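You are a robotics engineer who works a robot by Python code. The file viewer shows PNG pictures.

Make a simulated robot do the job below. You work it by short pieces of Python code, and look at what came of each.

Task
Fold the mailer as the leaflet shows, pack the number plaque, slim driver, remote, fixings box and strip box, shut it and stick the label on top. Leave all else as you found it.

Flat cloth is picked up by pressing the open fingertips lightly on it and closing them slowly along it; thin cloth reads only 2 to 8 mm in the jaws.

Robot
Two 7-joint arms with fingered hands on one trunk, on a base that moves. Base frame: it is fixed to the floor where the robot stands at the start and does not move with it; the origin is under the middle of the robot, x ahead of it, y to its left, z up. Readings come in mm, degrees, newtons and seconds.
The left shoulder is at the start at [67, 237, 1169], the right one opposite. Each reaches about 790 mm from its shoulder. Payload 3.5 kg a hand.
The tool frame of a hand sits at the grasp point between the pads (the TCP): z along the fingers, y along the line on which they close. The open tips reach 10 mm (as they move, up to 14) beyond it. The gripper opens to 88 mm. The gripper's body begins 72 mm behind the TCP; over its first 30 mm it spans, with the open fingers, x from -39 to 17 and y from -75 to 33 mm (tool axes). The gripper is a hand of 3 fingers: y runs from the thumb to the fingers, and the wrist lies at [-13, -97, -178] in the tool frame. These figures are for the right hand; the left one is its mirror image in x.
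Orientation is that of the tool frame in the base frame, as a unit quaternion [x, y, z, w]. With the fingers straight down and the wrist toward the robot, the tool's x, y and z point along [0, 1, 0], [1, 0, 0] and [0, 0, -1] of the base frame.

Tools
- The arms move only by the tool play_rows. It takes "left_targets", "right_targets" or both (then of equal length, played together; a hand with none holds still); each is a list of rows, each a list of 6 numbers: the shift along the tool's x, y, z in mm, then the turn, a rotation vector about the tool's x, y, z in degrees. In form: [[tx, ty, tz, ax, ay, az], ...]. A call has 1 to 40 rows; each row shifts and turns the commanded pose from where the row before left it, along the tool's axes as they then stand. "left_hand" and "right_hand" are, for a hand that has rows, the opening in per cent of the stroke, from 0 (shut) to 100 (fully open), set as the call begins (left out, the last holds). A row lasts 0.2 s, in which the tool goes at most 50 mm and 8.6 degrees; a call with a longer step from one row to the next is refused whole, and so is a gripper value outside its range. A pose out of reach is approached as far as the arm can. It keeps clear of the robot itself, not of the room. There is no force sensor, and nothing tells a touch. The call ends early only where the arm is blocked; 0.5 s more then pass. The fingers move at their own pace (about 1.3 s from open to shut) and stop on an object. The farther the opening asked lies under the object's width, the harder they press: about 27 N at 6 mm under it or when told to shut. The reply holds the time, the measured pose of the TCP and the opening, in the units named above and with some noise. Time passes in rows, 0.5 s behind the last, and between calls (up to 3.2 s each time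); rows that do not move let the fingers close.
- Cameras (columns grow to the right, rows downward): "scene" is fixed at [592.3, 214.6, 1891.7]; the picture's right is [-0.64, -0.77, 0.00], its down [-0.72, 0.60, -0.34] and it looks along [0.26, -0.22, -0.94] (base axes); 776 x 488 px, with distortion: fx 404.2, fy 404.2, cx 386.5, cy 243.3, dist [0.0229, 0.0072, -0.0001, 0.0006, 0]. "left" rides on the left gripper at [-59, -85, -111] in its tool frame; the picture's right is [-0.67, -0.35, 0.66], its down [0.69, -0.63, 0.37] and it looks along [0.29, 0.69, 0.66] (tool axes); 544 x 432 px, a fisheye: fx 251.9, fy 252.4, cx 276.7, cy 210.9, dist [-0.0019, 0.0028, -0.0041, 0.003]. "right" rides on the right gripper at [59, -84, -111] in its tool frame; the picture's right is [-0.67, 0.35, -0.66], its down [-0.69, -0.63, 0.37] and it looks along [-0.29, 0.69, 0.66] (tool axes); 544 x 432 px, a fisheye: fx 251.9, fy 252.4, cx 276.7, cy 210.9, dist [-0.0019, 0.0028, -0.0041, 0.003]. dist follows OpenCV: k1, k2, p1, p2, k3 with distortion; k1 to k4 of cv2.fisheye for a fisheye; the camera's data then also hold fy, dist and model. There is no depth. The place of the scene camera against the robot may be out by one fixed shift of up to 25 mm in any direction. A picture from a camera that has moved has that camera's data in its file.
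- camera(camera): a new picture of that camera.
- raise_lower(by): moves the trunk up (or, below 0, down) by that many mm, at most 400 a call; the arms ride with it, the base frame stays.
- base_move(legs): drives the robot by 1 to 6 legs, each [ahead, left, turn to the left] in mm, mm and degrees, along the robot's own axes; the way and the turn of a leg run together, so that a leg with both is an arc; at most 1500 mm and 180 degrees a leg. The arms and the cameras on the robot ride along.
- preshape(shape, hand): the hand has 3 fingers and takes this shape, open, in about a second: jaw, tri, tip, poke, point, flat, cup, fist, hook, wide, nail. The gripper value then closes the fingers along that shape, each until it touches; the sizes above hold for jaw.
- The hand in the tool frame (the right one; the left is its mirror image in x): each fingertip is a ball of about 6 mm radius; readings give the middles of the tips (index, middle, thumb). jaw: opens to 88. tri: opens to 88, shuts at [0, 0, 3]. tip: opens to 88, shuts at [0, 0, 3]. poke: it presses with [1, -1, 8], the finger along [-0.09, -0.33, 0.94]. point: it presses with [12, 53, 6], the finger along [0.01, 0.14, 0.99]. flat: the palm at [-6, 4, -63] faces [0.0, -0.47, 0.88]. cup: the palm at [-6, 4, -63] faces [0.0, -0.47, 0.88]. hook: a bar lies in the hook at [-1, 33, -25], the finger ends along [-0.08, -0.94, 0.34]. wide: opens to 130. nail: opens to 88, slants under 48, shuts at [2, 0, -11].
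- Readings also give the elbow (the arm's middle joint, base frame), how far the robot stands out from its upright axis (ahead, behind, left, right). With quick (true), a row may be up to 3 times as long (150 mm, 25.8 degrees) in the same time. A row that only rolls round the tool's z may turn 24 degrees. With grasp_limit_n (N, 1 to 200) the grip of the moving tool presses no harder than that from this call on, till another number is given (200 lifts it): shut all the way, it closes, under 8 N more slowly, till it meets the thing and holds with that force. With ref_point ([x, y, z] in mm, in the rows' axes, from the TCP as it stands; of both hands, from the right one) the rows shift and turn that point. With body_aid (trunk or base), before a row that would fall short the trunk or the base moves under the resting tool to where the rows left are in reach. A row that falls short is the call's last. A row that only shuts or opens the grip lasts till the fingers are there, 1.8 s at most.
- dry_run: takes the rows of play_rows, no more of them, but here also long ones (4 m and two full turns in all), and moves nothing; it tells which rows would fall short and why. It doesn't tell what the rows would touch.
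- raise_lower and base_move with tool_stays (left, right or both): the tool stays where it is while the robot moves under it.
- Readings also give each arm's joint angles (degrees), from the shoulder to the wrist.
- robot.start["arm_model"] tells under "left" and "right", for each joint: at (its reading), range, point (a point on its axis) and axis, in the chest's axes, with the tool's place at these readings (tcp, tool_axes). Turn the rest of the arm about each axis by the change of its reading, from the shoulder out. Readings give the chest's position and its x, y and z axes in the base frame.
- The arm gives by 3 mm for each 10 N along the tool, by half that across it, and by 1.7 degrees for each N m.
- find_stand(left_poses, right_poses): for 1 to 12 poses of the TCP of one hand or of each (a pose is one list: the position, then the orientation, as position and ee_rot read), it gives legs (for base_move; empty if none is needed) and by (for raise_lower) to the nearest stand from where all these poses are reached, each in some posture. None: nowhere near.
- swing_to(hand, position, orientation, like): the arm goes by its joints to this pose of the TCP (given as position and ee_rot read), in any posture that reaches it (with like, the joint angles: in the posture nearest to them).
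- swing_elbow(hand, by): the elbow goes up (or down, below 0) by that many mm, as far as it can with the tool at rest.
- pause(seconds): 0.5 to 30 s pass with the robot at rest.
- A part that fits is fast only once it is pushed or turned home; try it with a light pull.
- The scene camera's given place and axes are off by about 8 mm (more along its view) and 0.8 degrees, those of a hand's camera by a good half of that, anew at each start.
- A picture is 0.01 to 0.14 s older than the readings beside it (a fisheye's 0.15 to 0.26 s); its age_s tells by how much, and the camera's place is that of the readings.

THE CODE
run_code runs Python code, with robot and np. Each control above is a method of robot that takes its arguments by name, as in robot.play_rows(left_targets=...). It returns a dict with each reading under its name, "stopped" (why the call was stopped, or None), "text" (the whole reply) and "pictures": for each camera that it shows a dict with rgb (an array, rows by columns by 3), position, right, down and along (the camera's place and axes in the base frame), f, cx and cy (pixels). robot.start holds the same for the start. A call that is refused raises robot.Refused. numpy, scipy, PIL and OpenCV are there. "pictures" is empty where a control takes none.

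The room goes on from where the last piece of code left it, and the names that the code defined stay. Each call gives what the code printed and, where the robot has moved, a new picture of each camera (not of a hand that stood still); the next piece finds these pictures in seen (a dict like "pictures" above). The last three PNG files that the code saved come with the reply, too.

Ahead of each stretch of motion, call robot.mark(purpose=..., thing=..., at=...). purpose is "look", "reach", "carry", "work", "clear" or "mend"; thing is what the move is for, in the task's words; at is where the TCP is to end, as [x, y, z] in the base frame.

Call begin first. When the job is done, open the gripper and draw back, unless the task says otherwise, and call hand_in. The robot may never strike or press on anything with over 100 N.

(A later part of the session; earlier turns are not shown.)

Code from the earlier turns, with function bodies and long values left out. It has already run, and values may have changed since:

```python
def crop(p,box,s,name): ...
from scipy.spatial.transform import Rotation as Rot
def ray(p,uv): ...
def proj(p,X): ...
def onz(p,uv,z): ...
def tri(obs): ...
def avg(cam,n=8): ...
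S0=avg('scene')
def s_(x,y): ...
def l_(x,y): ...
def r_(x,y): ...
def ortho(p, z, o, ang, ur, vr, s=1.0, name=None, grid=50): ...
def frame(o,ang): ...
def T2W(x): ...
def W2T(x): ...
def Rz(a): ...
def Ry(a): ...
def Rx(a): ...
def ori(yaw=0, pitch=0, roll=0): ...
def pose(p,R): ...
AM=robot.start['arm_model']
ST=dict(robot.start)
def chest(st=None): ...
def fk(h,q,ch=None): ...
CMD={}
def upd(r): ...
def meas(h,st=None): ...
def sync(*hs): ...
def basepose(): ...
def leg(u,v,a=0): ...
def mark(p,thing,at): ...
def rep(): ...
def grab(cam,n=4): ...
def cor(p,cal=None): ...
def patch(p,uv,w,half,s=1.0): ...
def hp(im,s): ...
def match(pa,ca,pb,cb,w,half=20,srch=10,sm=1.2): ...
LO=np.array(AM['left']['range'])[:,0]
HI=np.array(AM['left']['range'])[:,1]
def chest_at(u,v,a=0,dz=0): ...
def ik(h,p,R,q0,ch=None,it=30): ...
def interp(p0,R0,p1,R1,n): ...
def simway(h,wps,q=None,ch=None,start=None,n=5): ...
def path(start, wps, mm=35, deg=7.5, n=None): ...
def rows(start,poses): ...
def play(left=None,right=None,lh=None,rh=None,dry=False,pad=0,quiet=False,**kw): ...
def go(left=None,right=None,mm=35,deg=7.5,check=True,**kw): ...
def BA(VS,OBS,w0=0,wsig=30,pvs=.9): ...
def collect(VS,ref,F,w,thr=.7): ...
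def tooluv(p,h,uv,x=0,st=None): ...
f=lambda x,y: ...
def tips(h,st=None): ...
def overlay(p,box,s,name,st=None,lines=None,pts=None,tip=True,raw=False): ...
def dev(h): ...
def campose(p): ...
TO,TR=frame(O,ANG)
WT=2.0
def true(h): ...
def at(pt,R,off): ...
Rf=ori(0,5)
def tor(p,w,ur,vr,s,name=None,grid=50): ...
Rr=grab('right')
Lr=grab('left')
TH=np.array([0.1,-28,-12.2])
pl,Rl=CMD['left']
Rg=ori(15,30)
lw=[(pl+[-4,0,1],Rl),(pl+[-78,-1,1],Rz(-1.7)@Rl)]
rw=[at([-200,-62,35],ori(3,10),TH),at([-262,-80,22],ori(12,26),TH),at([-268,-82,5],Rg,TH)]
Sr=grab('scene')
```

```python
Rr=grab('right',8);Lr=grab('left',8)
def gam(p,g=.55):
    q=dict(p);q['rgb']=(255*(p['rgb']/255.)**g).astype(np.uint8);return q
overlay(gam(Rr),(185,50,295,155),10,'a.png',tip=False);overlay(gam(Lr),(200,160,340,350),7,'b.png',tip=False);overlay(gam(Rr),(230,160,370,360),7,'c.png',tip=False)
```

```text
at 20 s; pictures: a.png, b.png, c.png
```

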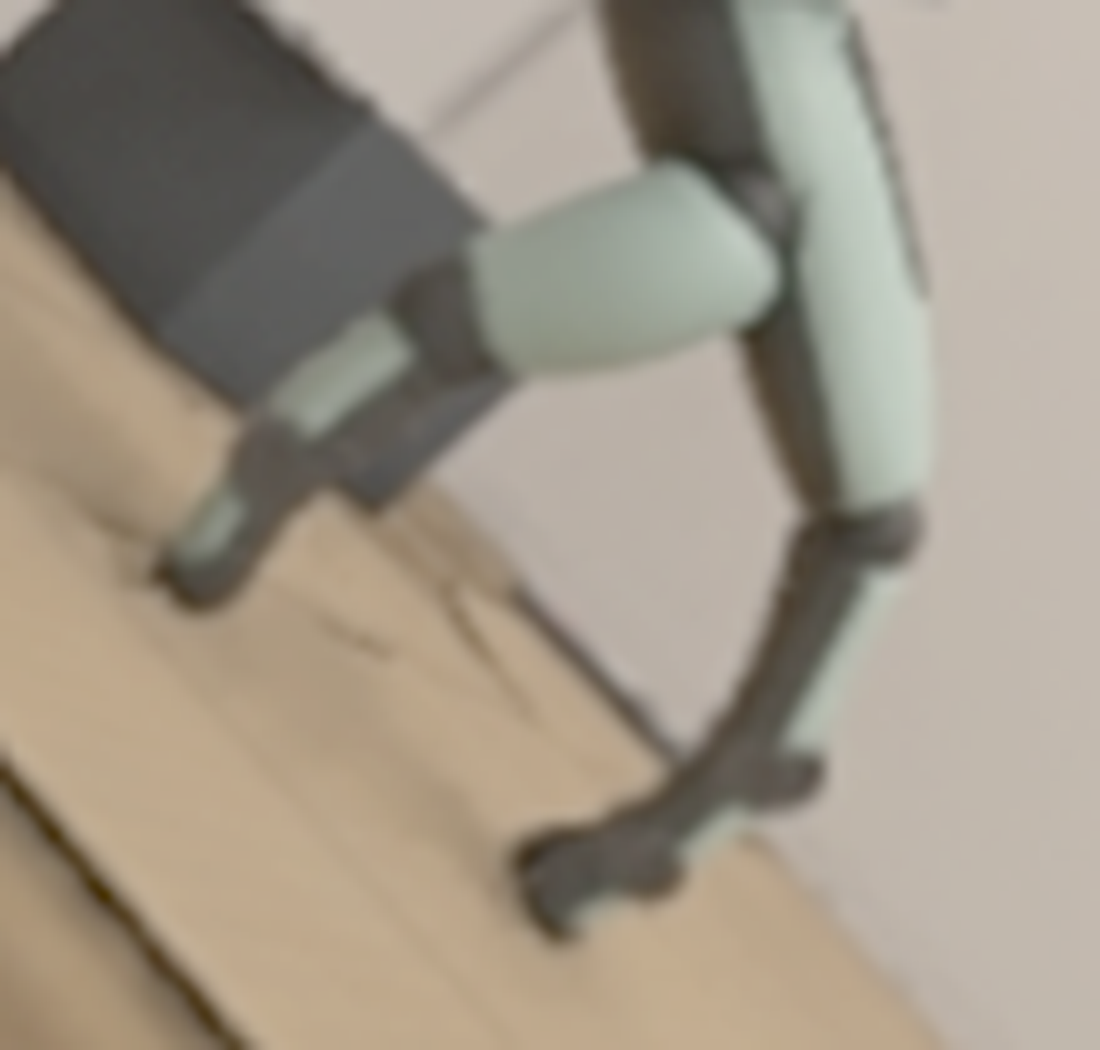

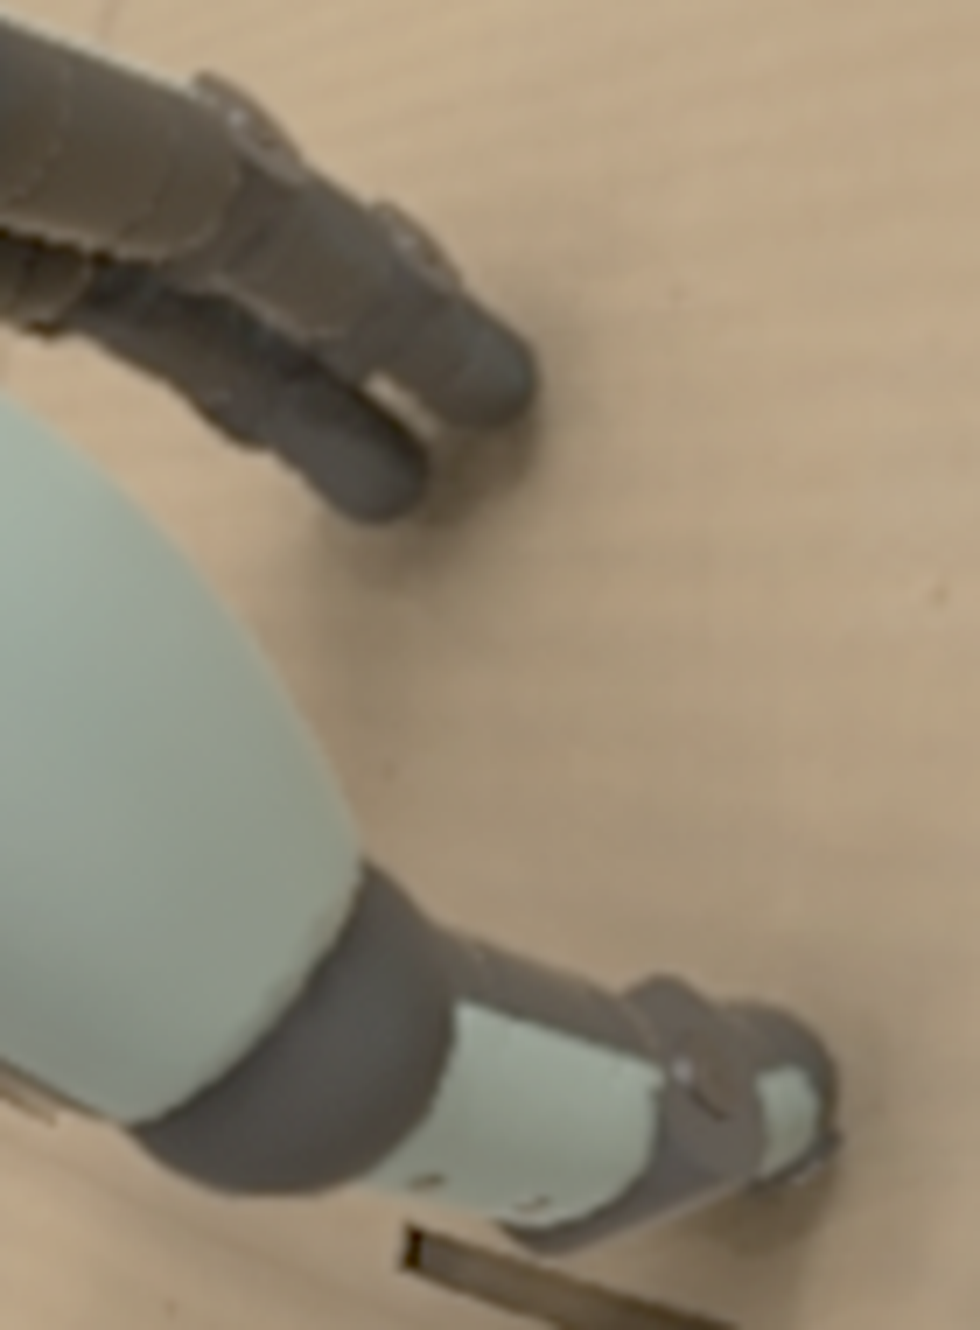

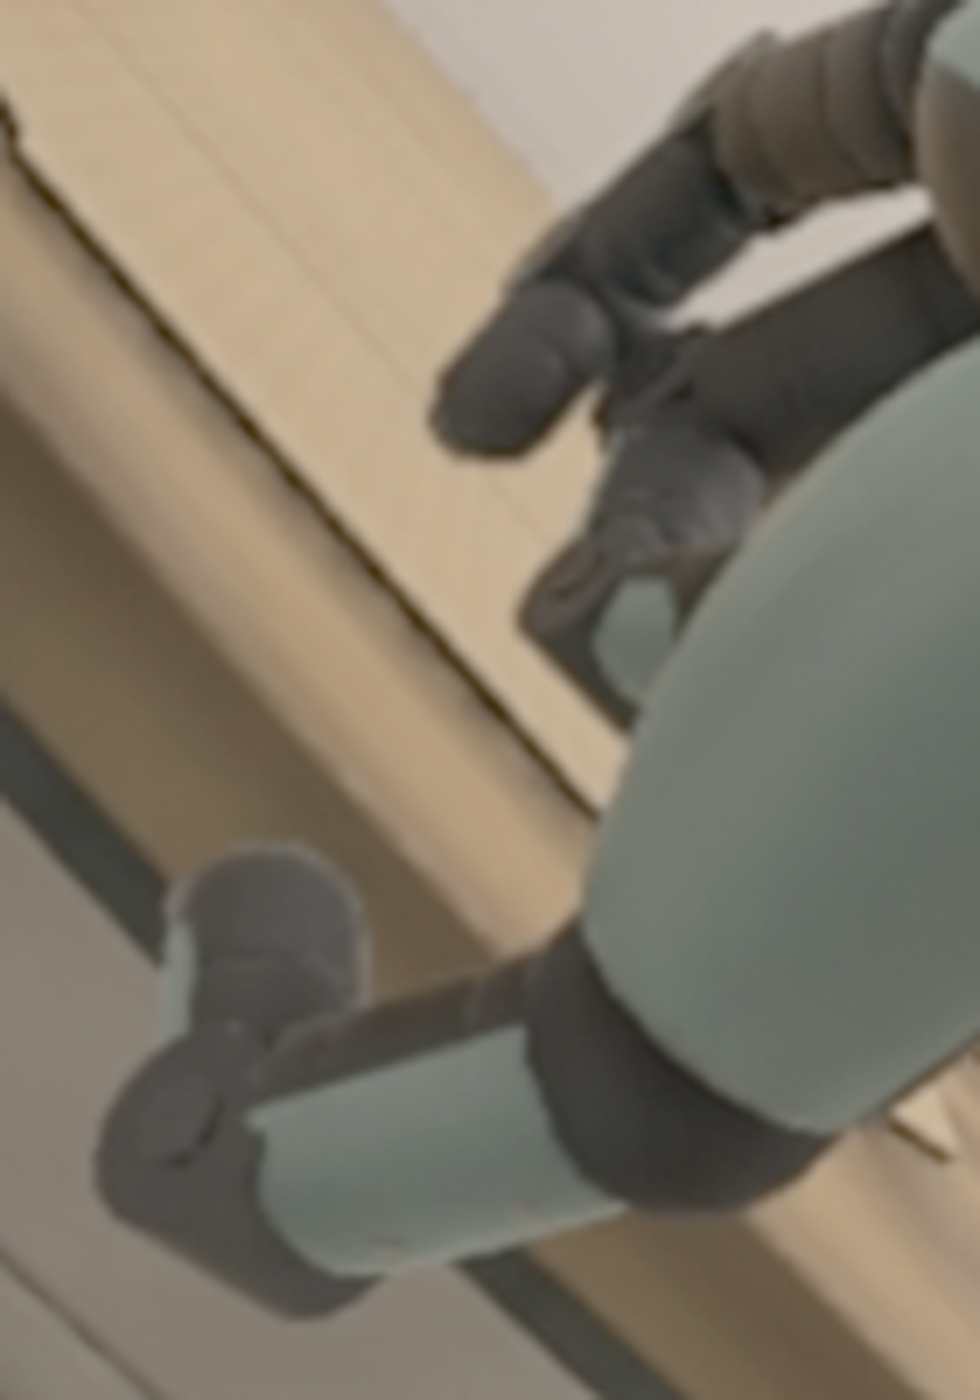

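```python
mark('mend','mailer base (hold with the pads)',[15,48,0])
pl,Rl=CMD['left'];Rh=ori(-52)
r=go(left=[(pl+[5,-3,16],Rl),([15,48,24],Rh)],mm=20,quiet=True)
r=robot.preshape(shape='wide',hand='left');upd(r);rep()
Rr=grab('right');overlay(gam(Rr),(185,30,315,175),8,'a.png')
```

```text
dry 4 rows ok
t 22.0 stopped None base [-598.3  -17.4   -0.7] chest z 1164.3
left [15.1 49.8 24.7]  err [0.1 1.8 0.7] rot [-0.  -0.5 -0.1] w 128.2 wide elbow [-304.  232.  183.] q [ 51.  12. -15.  61.  64. -79. -10.]
    tips [[-4.7, 70.3, -12.6], [9.5, 69.0, -9.5], [0.9, -70.3, -12.1]] -> [[54.4, -8.5, 37.7], [64.9, 1.2, 34.6], [-27.5, 105.8, 36.4]]
right [-240.   -75.    11.4]  err [-1.3 -0.8  3. ] rot [-0.4  0.  -0. ] w 44.1 nail elbow [-477. -413.  123.] q [ 18.  36. -68. 125. -18. -79.  97.]
    tips [[1.5, 28.2, -10.6], [-7.2, -3.4, -40.8], [0.0, -28.3, -12.3]] -> [[-221.9, -68.4, 34.6], [-260.6, -87.8, 45.1], [-269.6, -83.0, 8.0]]
at 22 s; pictures: scene, left, a.png
```

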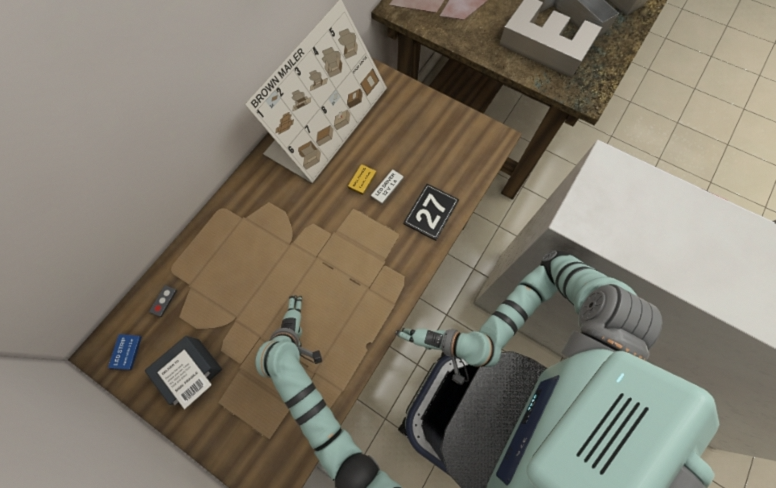

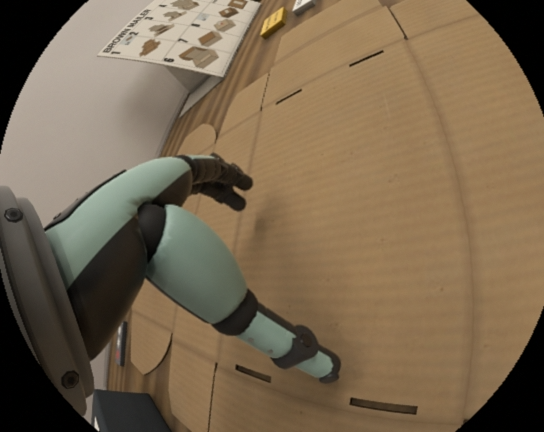

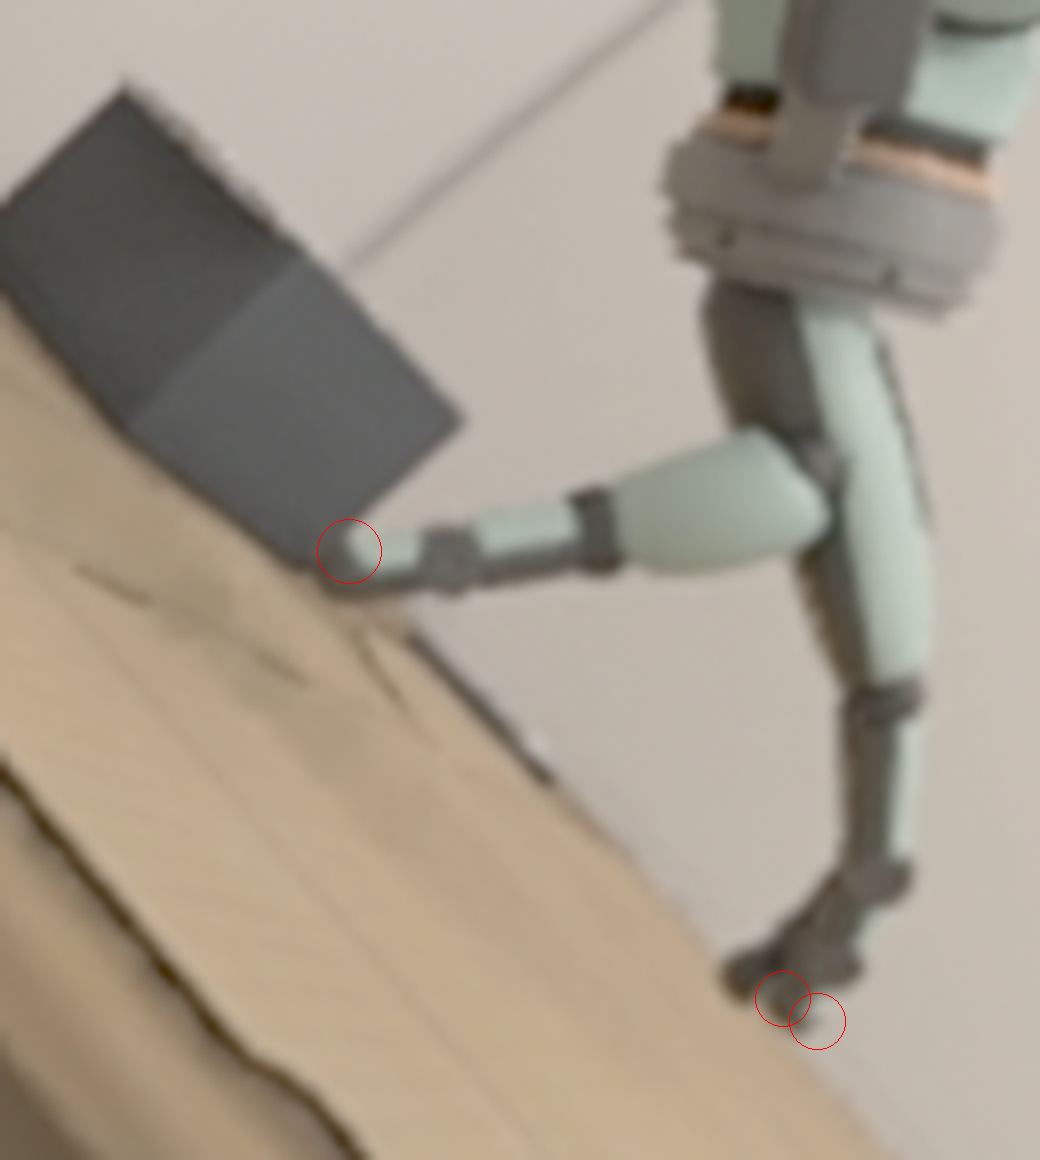

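```python
Rh=ori(-52,2.5)
mark('work','mailer (draw it to the table edge)',[-62,48,-7])
r=go(left=[([15,48,2],Rh,12),([15,48,-7],Rh,4),([13,48,-7],Rh,2),([-12,48,-7],Rz(-.5)@Rh,9)],check=False)
Sr=grab('scene');tor(cor(Sr),WT,(-330,400),(-380,380),1.7,'c.png')
```

```text
t 24.0 stopped None base [-598.3  -17.4   -0.7] chest z 1164.3
left [-12.   50.2  -5.1]  err [-0.   2.2  1.9] rot [ 0.4 -0.  -0.4] w 129.2 wide elbow [-334.  250.  160.] q [ 44.  14. -19.  67.  65. -74. -11.]
    tips [[-4.6, 71.0, -12.0], [9.2, 71.4, -10.9], [-0.5, -70.3, -14.1]] -> [[26.8, -8.8, 9.6], [38.1, -0.8, 8.6], [-55.2, 106.3, 6.3]]
right [-240.1  -75.    11.4]  err [-1.5 -0.7  3. ] rot [-0.4  0.  -0. ] w 44.1 nail elbow [-477. -409.  124.] q [ 18.  36. -68. 125. -18. -79.  97.]
    tips [[1.5, 28.2, -10.6], [-7.2, -3.4, -40.8], [0.0, -28.3, -12.3]] -> [[-222.1, -68.4, 34.6], [-260.8, -87.7, 45.1], [-269.8, -82.9, 8.0]]
at 24 s; pictures: scene, left, c.png
```

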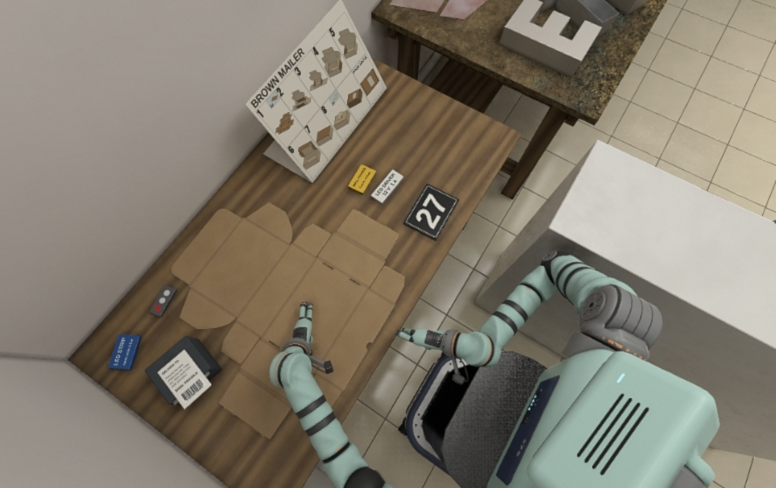

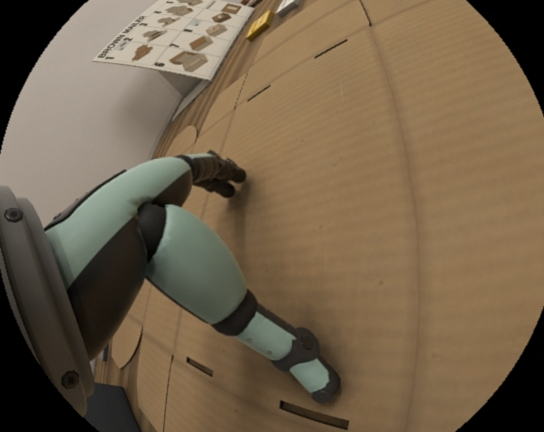

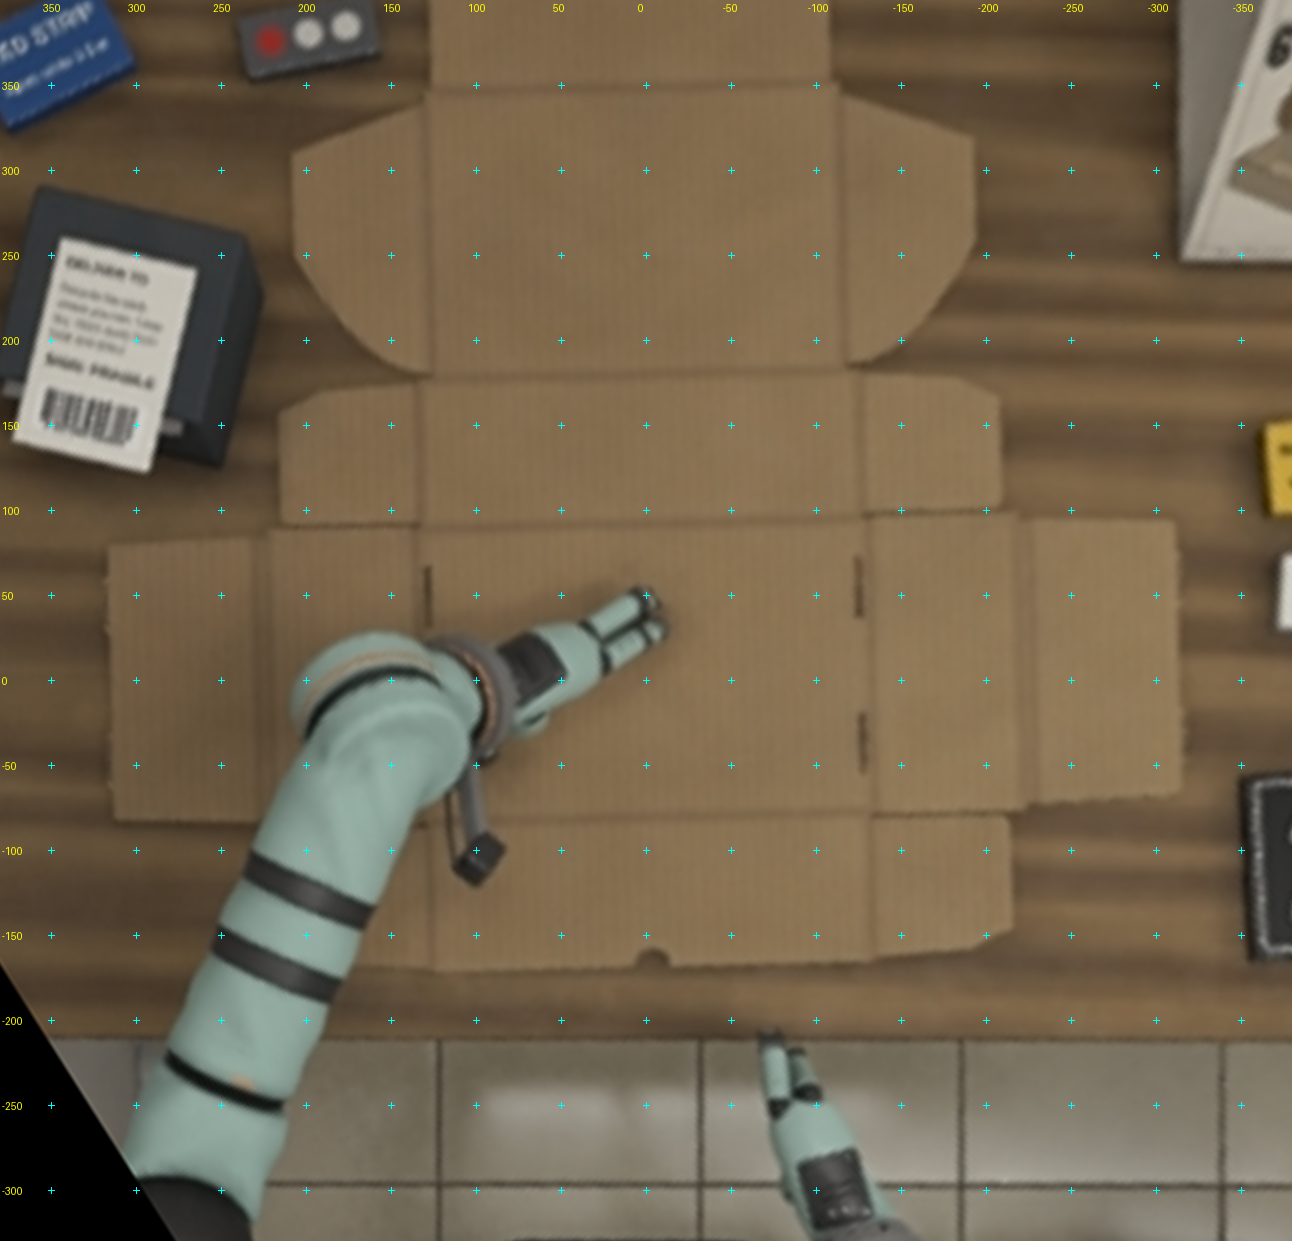

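```python
CMD['right']=(CMD['right'][0]+[-1.5,-.6,2.7],Rot.from_rotvec(np.radians([-.35,0,.05])).as_matrix()@CMD['right'][1])
CMD['left']=(CMD['left'][0]+[0,1.5,.7],CMD['left'][1])
IX=np.array([1.5,28.2,-10.6]);MW=np.array([2.4,69.5,-9.5])
Rl=ori(0,-2);Rr_=ori(0,-5)
pl,R0_=CMD['left']
lw=[(pl+[0,5,25],R0_),at([88,240,35],Rl,MW),at([96,243,14],Rl,MW)]
rw=[at([-190,-90,55],ori(12,22),IX),at([104,-240,35],Rr_,IX),at([110,-243,14],Rr_,IX)]
simway('left',lw+[at([-100,243,3],Rl,MW)]);simway('right',rw+[at([-100,-243,3],Rr_,IX)])
play(left=path(CMD['left'],lw),right=path(CMD['right'],rw),dry=True)
```

```text
left [-12.  54.  19.] q [ 45.  15. -18.  70.  67. -77.  -8.] e 0.000 elbow [-329.  256.  165.] wrist [-66. 145. 192.]
left [ 18. 238.  28.] q [ 40.  22.  -7.  76.  42. -84.  38.] e 0.000 elbow [-350.  305.  159.] wrist [-72. 250. 209.]
left [ 26. 241.   7.] q [ 41.  22.  -8.  70.  40. -78.  35.] e 0.000 elbow [-346.  302.  162.] wrist [-65. 253. 188.]
left [-170.  241.   -4.] q [  6.  23.  -7. 118.  41. -93.  47.] e 0.000 elbow [-524.  335.   98.] wrist [-260.  253.  177.]
right [-211.  -96.   35.] q [ 22.  37. -59. 128.   4. -86.  91.] e 0.000 elbow [-455. -411.  136.] wrist [-362. -141.  163.]
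right [  75. -242.   27.] q [ 64.  32. -49.  48.  64. -63.  46.] e 0.001 elbow [-275. -341.  263.] wrist [  -6. -254.  212.]
right [  81. -244.    6.] q [ 65.  28. -50.  40.  64. -57.  40.] e 0.000 elbow [-271. -323.  260.] wrist [  -0. -257.  191.]
right [-129. -244.   -5.] q [ 37.  54. -51. 109.  51. -79.  83.] e 0.000 elbow [-397. -470.  225.] wrist [-210. -257.  180.]
dry 12 rows ok
at 24 s; pictures: scene
```

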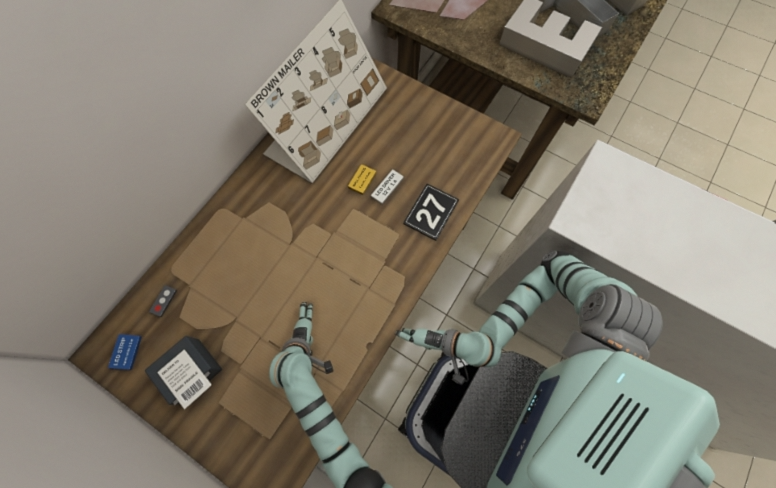

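```python
q=cor(S0);b=W2T(onz(q,[(476,303)],0))[0];print('block foot',b.round())
for z in(900,920,940):print(z-TO[2],W2T(onz(q,[(549,230),(775,320)],z)).round().tolist())
mark('reach','mailer side panels (far edges)',rw[-1][0])
r=go(left=lw,right=rw,mm=38)
Lr=grab('left');Rr=grab('right')
tor(cor(Lr),WT,(-50,300),(50,400),3,'a.png');tor(cor(Rr),WT,(-50,300),(-400,-50),3,'b.png')
```

```text
block foot [-411. -477. -783.]
117.29999999999995 [[-409.0, -494.0, 117.0], [-946.0, -565.0, 117.0]]
137.29999999999995 [[-407.0, -483.0, 137.0], [-932.0, -553.0, 137.0]]
157.29999999999995 [[-404.0, -472.0, 157.0], [-918.0, -540.0, 157.0]]
dry 11 rows ok
!! clock: 26.1
left_position: [840.1, 331.3, 802.5]
left_ee_rot: [0.841, 0.541, 0.004, 0.017]
left_gripper_width: 128.6
left_shape: wide
left_fingertips: [[-4.6, 71.0, -12.0], [9.2, 71.4, -10.9], [0.3, -70.4, -12.6]]
left_joint angles: [42.2, 17.7, -16.6, 75.8, 62.1, -78.4, 2.9]
left_elbow: [465.8, 407.3, 939.9]
right_position: [752.4, 86.4, 815.5]
right_ee_rot: [0.507, 0.848, 0.135, 0.072]
right_gripper_width: 44.1
right_shape: nail
right_fingertips: [[1.5, 28.2, -10.6], [-7.2, -3.4, -40.8], [0.0, -28.3, -12.3]]
right_joint angles: [23.3, 36.0, -48.9, 123.9, 15.2, -83.1, 82.4]
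right_elbow: [578.7, -279.5, 921.9]
left joints allow a turn about the tool's z of: [60.0, -110.0]
right joints allow a turn about the tool's z of: [60.0, -80.0]
trunk travel left (down, up): [-239.0, 215.0]
robot x, y, heading: [311.6, 46.3, 17.4]
stands out: [663.0, 252.0, 365.0, 463.0]
chest position: [319.6, 49.1, 1163.9]
chest axes: [[0.9458, 0.2992, -0.1258], [-0.3017, 0.9534, -0.0002], [0.1199, 0.0381, 0.9921]]
stopped in row 5 (right hand): the arm was blocked; the commanded pose is now the measured one
t 26.1 stopped stopped in row 5 (right hand): the arm was blocked; the commanded pose is now the measured one base [-598.3  -17.7   -0.7] chest z 1163.9
left [-7.5 89.5 19.8]  err [ -33.8 -151.1   12.9] rot [ -2.1  -3.5 -42.5] w 128.6 wide elbow [-340.  278.  157.] q [ 42.  18. -17.  76.  62. -78.   3.]
    tips [[-4.6, 71.0, -12.0], [9.2, 71.4, -10.9], [0.3, -70.4, -12.6]] -> [[41.4, 38.5, 34.2], [51.1, 48.3, 32.9], [-59.4, 137.6, 30.1]]
right [-166.8 -116.2   32.8]  err [-247.8  128.3   26.9] rot [  2.9 -22.4  10. ] w 44.1 nail elbow [-445. -410.  139.] q [ 23.  36. -49. 124.  15. -83.  82.]
    tips [[1.5, 28.2, -10.6], [-7.2, -3.4, -40.8], [0.0, -28.3, -12.3]] -> [[-143.7, -110.8, 51.4], [-180.7, -126.6, 70.6], [-197.0, -121.8, 36.0]]
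at 26 s; pictures: scene, right, left, a.png, b.png
```

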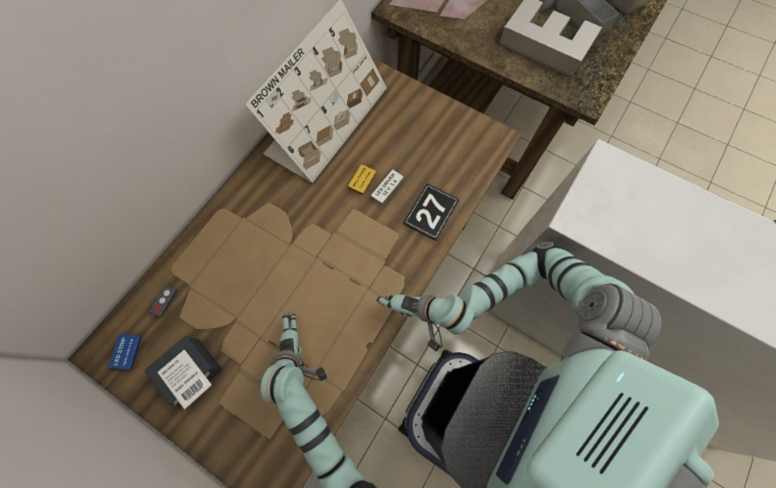

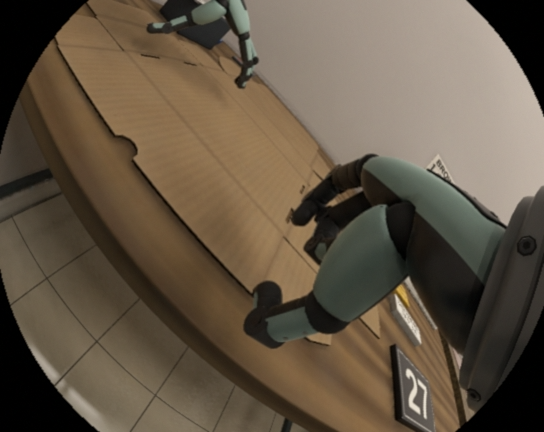

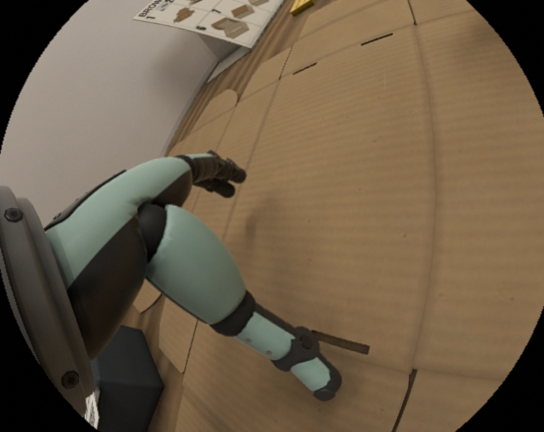

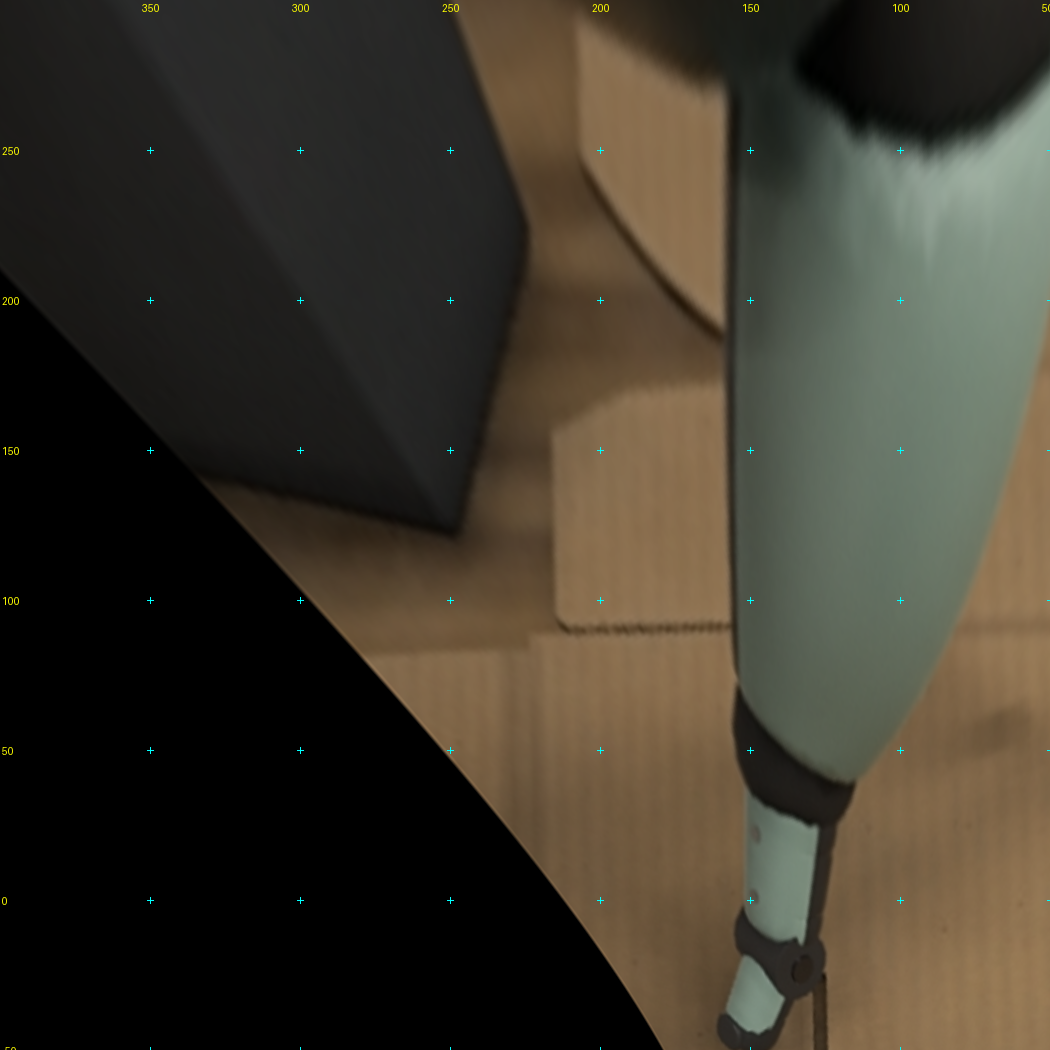

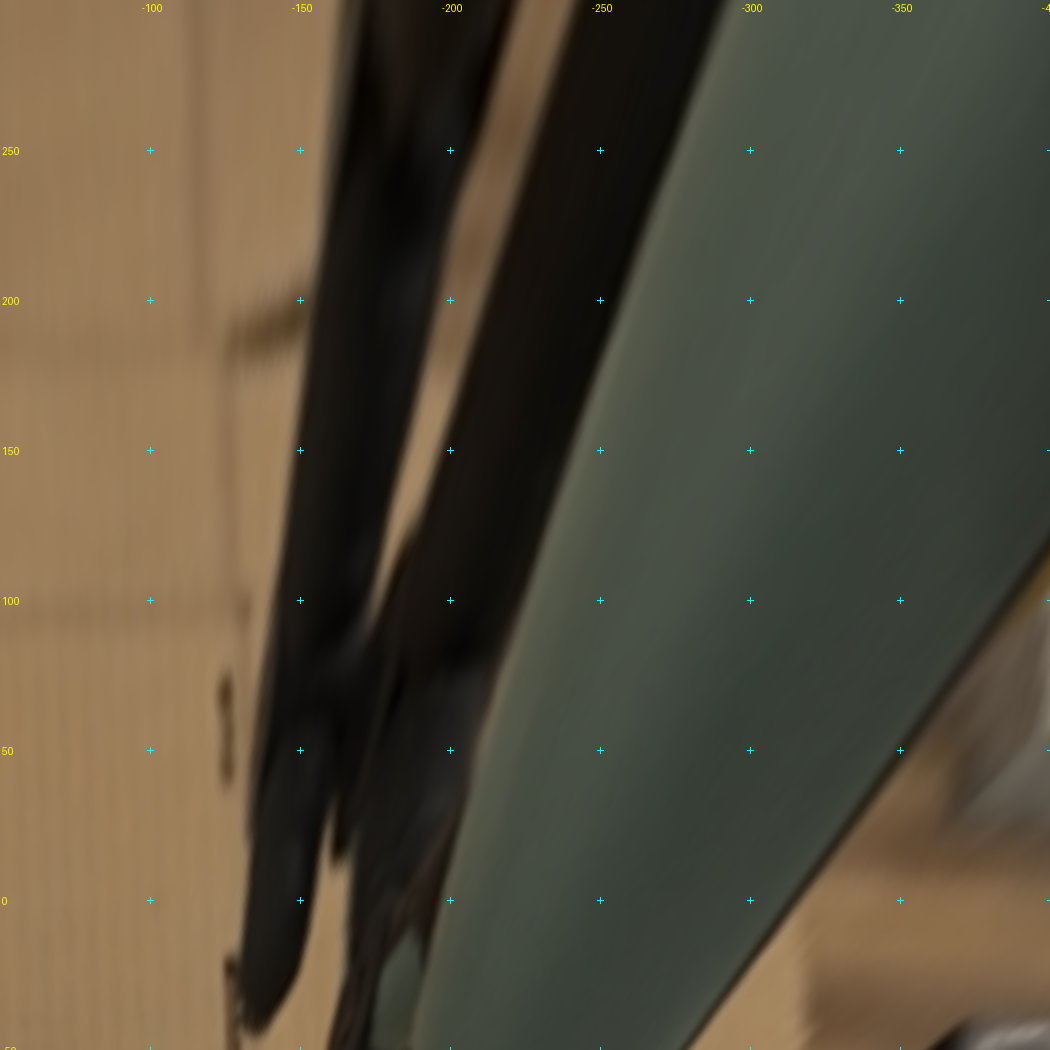

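```python
def true_sync(*hs):
    for h in hs or('left','right'):
        p,R=meas(h);CMD[h]=((p+true(h)[0])/2,R)
true_sync()
def jac(h,q,ch=None):
    m=AM[h];R=np.eye(3);t=np.zeros(3);pts=[];ax=[]
    for i in range(7):
        a=np.array(m['axis'][i]);a=a/np.linalg.norm(a);p=np.array(m['point'][i])
        pts.append(R@p+t);ax.append(R@a)
        th=np.radians(q[i]-m['at'][i]);K=np.array([[0,-a[2],a[1]],[a[2],0,-a[0]],[-a[1],a[0],0]])
        Ri=np.eye(3)+np.sin(th)*K+(1-np.cos(th))*K@K
        t=t+R@(p-Ri@p);R=R@Ri
    P_=R@np.array(m['tcp'])+t;Q=R@np.array(m['tool_axes']).T
    c,C=ch or chest();pts=np.array(pts)@C.T+c;ax=np.array(ax)@C.T;P_=C@P_+c
    return P_,C@Q,pts,np.r_[np.cross(ax,P_-pts).T/300,ax.T]
def ik(h,p,R,q0,ch=None,it=30):
    q=np.array(q0,float);Pw=T2W(p);Rw=TR@R
    for _ in range(it):
        P_,Q_,pp,J=jac(h,q,ch);e=np.r_[(Pw-P_)/300,Rot.from_matrix(Rw@Q_.T).as_rotvec()]
        if np.linalg.norm(e)<1e-3: break
        m=np.minimum(q-LO,HI-q);W=np.clip(m/20,.02,1)
        Jw=J*W;dq=W*(Jw.T@np.linalg.solve(Jw@Jw.T+1e-4*np.eye(6),e))
        n=np.abs(dq).max();dq*=min(1,.3/n);q=np.clip(q+np.degrees(dq),LO+.5,HI-.5)
    return q,np.linalg.norm(e),W2T(pp[3]),W2T(pp[5])
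def swivel(h,q,by,ch=None):
    q=np.array(q,float);P_,Q_,pp,J=jac(h,q,ch);z0=pp[3][2];p,R=W2T(P_),TR.T@Q_
    for _ in range(200):
        _,_,pp,J=jac(h,q,ch);n=np.linalg.svd(J)[2][-1];dz=jac(h,q+n*.5,ch)[2][3][2]-pp[3][2]
        if abs(pp[3][2]-z0)>=abs(by) or abs(dz)<.02: break
        q=ik(h,p,R,q+n*np.sign(dz*by),ch)[0]
    return q
def guard(h,poses,q=None,ch=None,verbose=False):
    q=np.array(ST[h+'_joint angles'] if q is None else q,float);E=[];Wr=[];worst=0;Q=[]
    for p,R in poses:
        q,e,el,wr=ik(h,p,R,q,ch);E.append(el);Wr.append(wr);worst=max(worst,e);Q.append(q)
    E=np.array(E);Wr=np.array(Wr);Q=np.array(Q)
    def dbox(X):
        d=np.c_[np.maximum(X[:,0]+405,0),np.maximum(X[:,1]+477,0),np.maximum(X[:,2]-150,0)];return np.linalg.norm(d,axis=1)
    def dtab(X): return np.hypot(np.maximum(-212-X[:,0],0),np.maximum(X[:,2],0))
    c={'block':dbox(E).min()-70,'wall':min(435-E[:,1].max()-70,435-Wr[:,1].max()-62),'table':dtab(E).min()-70,'lim':np.minimum(Q-LO,HI-Q).min()}
    print(h,'clear',{k:int(v) for k,v in c.items()},'e %.3f'%worst,'end q',q.round(),'elbow',E[-1].round(),'wrist',Wr[-1].round())
    return min(c['block'],c['wall'],c['table']),q
_go=go
def go(left=None,right=None,mm=35,deg=7.5,check=True,margin=12,**kw):
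    P={h:path(CMD[h],x,mm,deg) for h,x in(('left',left),('right',right)) if x is not None}
    N=max(len(x) for x in P.values())
    P={h:path(CMD[h],x,mm,deg,N) for h,x in(('left',left),('right',right)) if x is not None}
    return run(P.get('left'),P.get('right'),check=check,margin=margin,**kw)
def run(left=None,right=None,check=True,margin=12,**kw):
    P={h:x for h,x in(('left',left),('right',right)) if x is not None}
    if check:
        ok=all([guard(h,P[h])[0]>margin for h in P]);ok=play(**P,dry=True) and ok
        if kw.get('dry'): return ok
        if not ok: raise RuntimeError('not clear')
    r=play(**P,**kw)
    if r['stopped'] or 'short' in r['text']: true_sync();raise RuntimeError('stopped')
    return r
rw=[at([104,-240,35],Rr_,IX),at([110,-243,14],Rr_,IX)];lw=[at([88,240,35],Rl,MW),at([96,243,14],Rl,MW)]
for by in(-20,-35,-50):
    q=swivel('right',ST['right_joint angles'],by);print(by,q.round(),W2T(jac('right',q)[2][3]).round())
    _,q=guard('right',path(CMD['right'],rw),q);guard('right',path(rw[-1],[at([-100,-243,3],Rr_,IX)]),q)
_,q=guard('left',path(CMD['left'],lw));guard('left',path(lw[-1],[at([-100,243,3],Rl,MW)]),q);
```

```text
-20 [ 18.  30. -43. 124.  14. -81.  73.] [-472. -388.  116.]
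right clear {'block': 16, 'wall': 541, 'table': 158, 'lim': 25} e 0.000 end q [ 62.  24. -34.  40.  54. -62.  36.] elbow [-277. -313.  243.] wrist [  -0. -257.  191.]
right clear {'block': -28, 'wall': 630, 'table': 161, 'lim': 35} e 0.000 end q [ 25.  42. -32. 108.  49. -88.  71.] elbow [-433. -438.  165.] wrist [-210. -257.  180.]
-35 [ 13.  25. -38. 123.  13. -80.  65.] [-494. -366.  101.]
right clear {'block': 39, 'wall': 541, 'table': 148, 'lim': 26} e 0.000 end q [ 60.  22. -26.  40.  49. -64.  34.] elbow [-280. -306.  235.] wrist [  -0. -257.  191.]
right clear {'block': -3, 'wall': 630, 'table': 151, 'lim': 36} e 0.000 end q [ 21.  34. -24. 108.  47. -92.  64.] elbow [-449. -410.  137.] wrist [-210. -257.  180.]
-50 [  9.  18. -32. 123.  12. -78.  54.] [-519. -334.   87.]
right clear {'block': 72, 'wall': 541, 'table': 140, 'lim': 26} e 0.000 end q [ 59.  19. -17.  40.  42. -66.  31.] elbow [-282. -296.  228.] wrist [  -0. -257.  191.]
right clear {'block': 39, 'wall': 630, 'table': 142, 'lim': 36} e 0.000 end q [ 18.  24. -15. 108.  43. -97.  54.] elbow [-465. -368.  109.] wrist [-210. -257.  180.]
left clear {'block': 690, 'wall': 61, 'table': 134, 'lim': 41} e 0.000 end q [ 41.  22.  -8.  71.  40. -78.  35.] elbow [-346.  302.  161.] wrist [-64. 253. 188.]
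left clear {'block': 718, 'wall': 31, 'table': 146, 'lim': 26} e 0.000 end q [  6.  22.  -7. 118.  41. -94.  46.] elbow [-524.  333.   97.] wrist [-260.  253.  177.]
at 26 s; pictures: none, as the robot has not moved
```

```python
mark('mend','right elbow (away from the block)',CMD['right'][0])
r=robot.swing_elbow(hand='right',by=-52);upd(r);rep()
mark('reach','mailer side panels (far edges)',rw[-1][0])
r=go(left=lw,right=rw,mm=36)
Lr=grab('left');Rr=grab('right')
tor(cor(Lr),WT,(-50,250),(100,400),3,'a.png');tor(cor(Rr),WT,(-50,250),(-400,-100),3,'b.png')
```

```text
t 27.0 stopped None base [-598.3  -17.4   -0.7] chest z 1162.6
left [-7.5 90.  20.1]  err [-0.6  0.8  0.2] rot [ 0.  -0.1  0.2] w 128.6 wide elbow [-341.  273.  157.] q [ 42.  18. -17.  76.  62. -78.   3.]
    tips [[-4.6, 71.0, -12.0], [9.2, 71.4, -10.9], [0.3, -70.4, -12.6]] -> [[41.6, 39.1, 34.6], [51.2, 49.0, 33.3], [-59.5, 138.0, 30.3]]
right [-167.  -115.7   32.6]  err [-0.2  0.9  0.1] rot [0.1 0.1 0.2] w 44.1 nail elbow [-518. -333.   84.] q [  9.  18. -32. 123.  12. -78.  54.]
    tips [[1.5, 28.2, -10.6], [-7.2, -3.4, -40.8], [0.0, -28.3, -12.3]] -> [[-143.9, -110.2, 51.2], [-180.8, -126.3, 70.4], [-197.1, -121.4, 35.8]]
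left clear {'block': 688, 'wall': 60, 'table': 133, 'lim': 41} e 0.000 end q [ 41.  22.  -8.  71.  40. -79.  36.] elbow [-346.  303.  160.] wrist [-64. 253. 188.]
right clear {'block': 72, 'wall': 541, 'table': 140, 'lim': 26} e 0.000 end q [ 59.  19. -17.  40.  42. -66.  31.] elbow [-283. -295.  228.] wrist [  -0. -257.  191.]
dry 9 rows ok
t 30.0 stopped None base [-598.3  -17.4   -0.7] chest z 1164.0
left [ 24.6 242.4   8.7]  err [-1.6  1.8  1.8] rot [ 0.4 -0.2  0. ] w 128.6 wide elbow [-353.  304.  159.] q [ 40.  22.  -8.  73.  41. -80.  36.]
    tips [[-4.6, 71.0, -12.0], [9.2, 71.4, -10.9], [0.3, -70.4, -12.6]] -> [[96.0, 237.8, 18.4], [96.3, 251.6, 17.4], [-45.3, 242.6, 23.5]]
right [  80.9 -245.5    5.8]  err [-0.1 -1.  -0.1] rot [-0.3  0.1 -0. ] w 44.1 nail elbow [-286. -298.  220.] q [ 58.  19. -15.  43.  41. -69.  32.]
    tips [[1.5, 28.2, -10.6], [-7.2, -3.4, -40.8], [0.0, -28.3, -12.3]] -> [[109.9, -244.0, 13.9], [81.1, -252.5, 46.8], [53.8, -245.4, 20.5]]
at 30 s; pictures: scene, right, left, a.png, b.png
```

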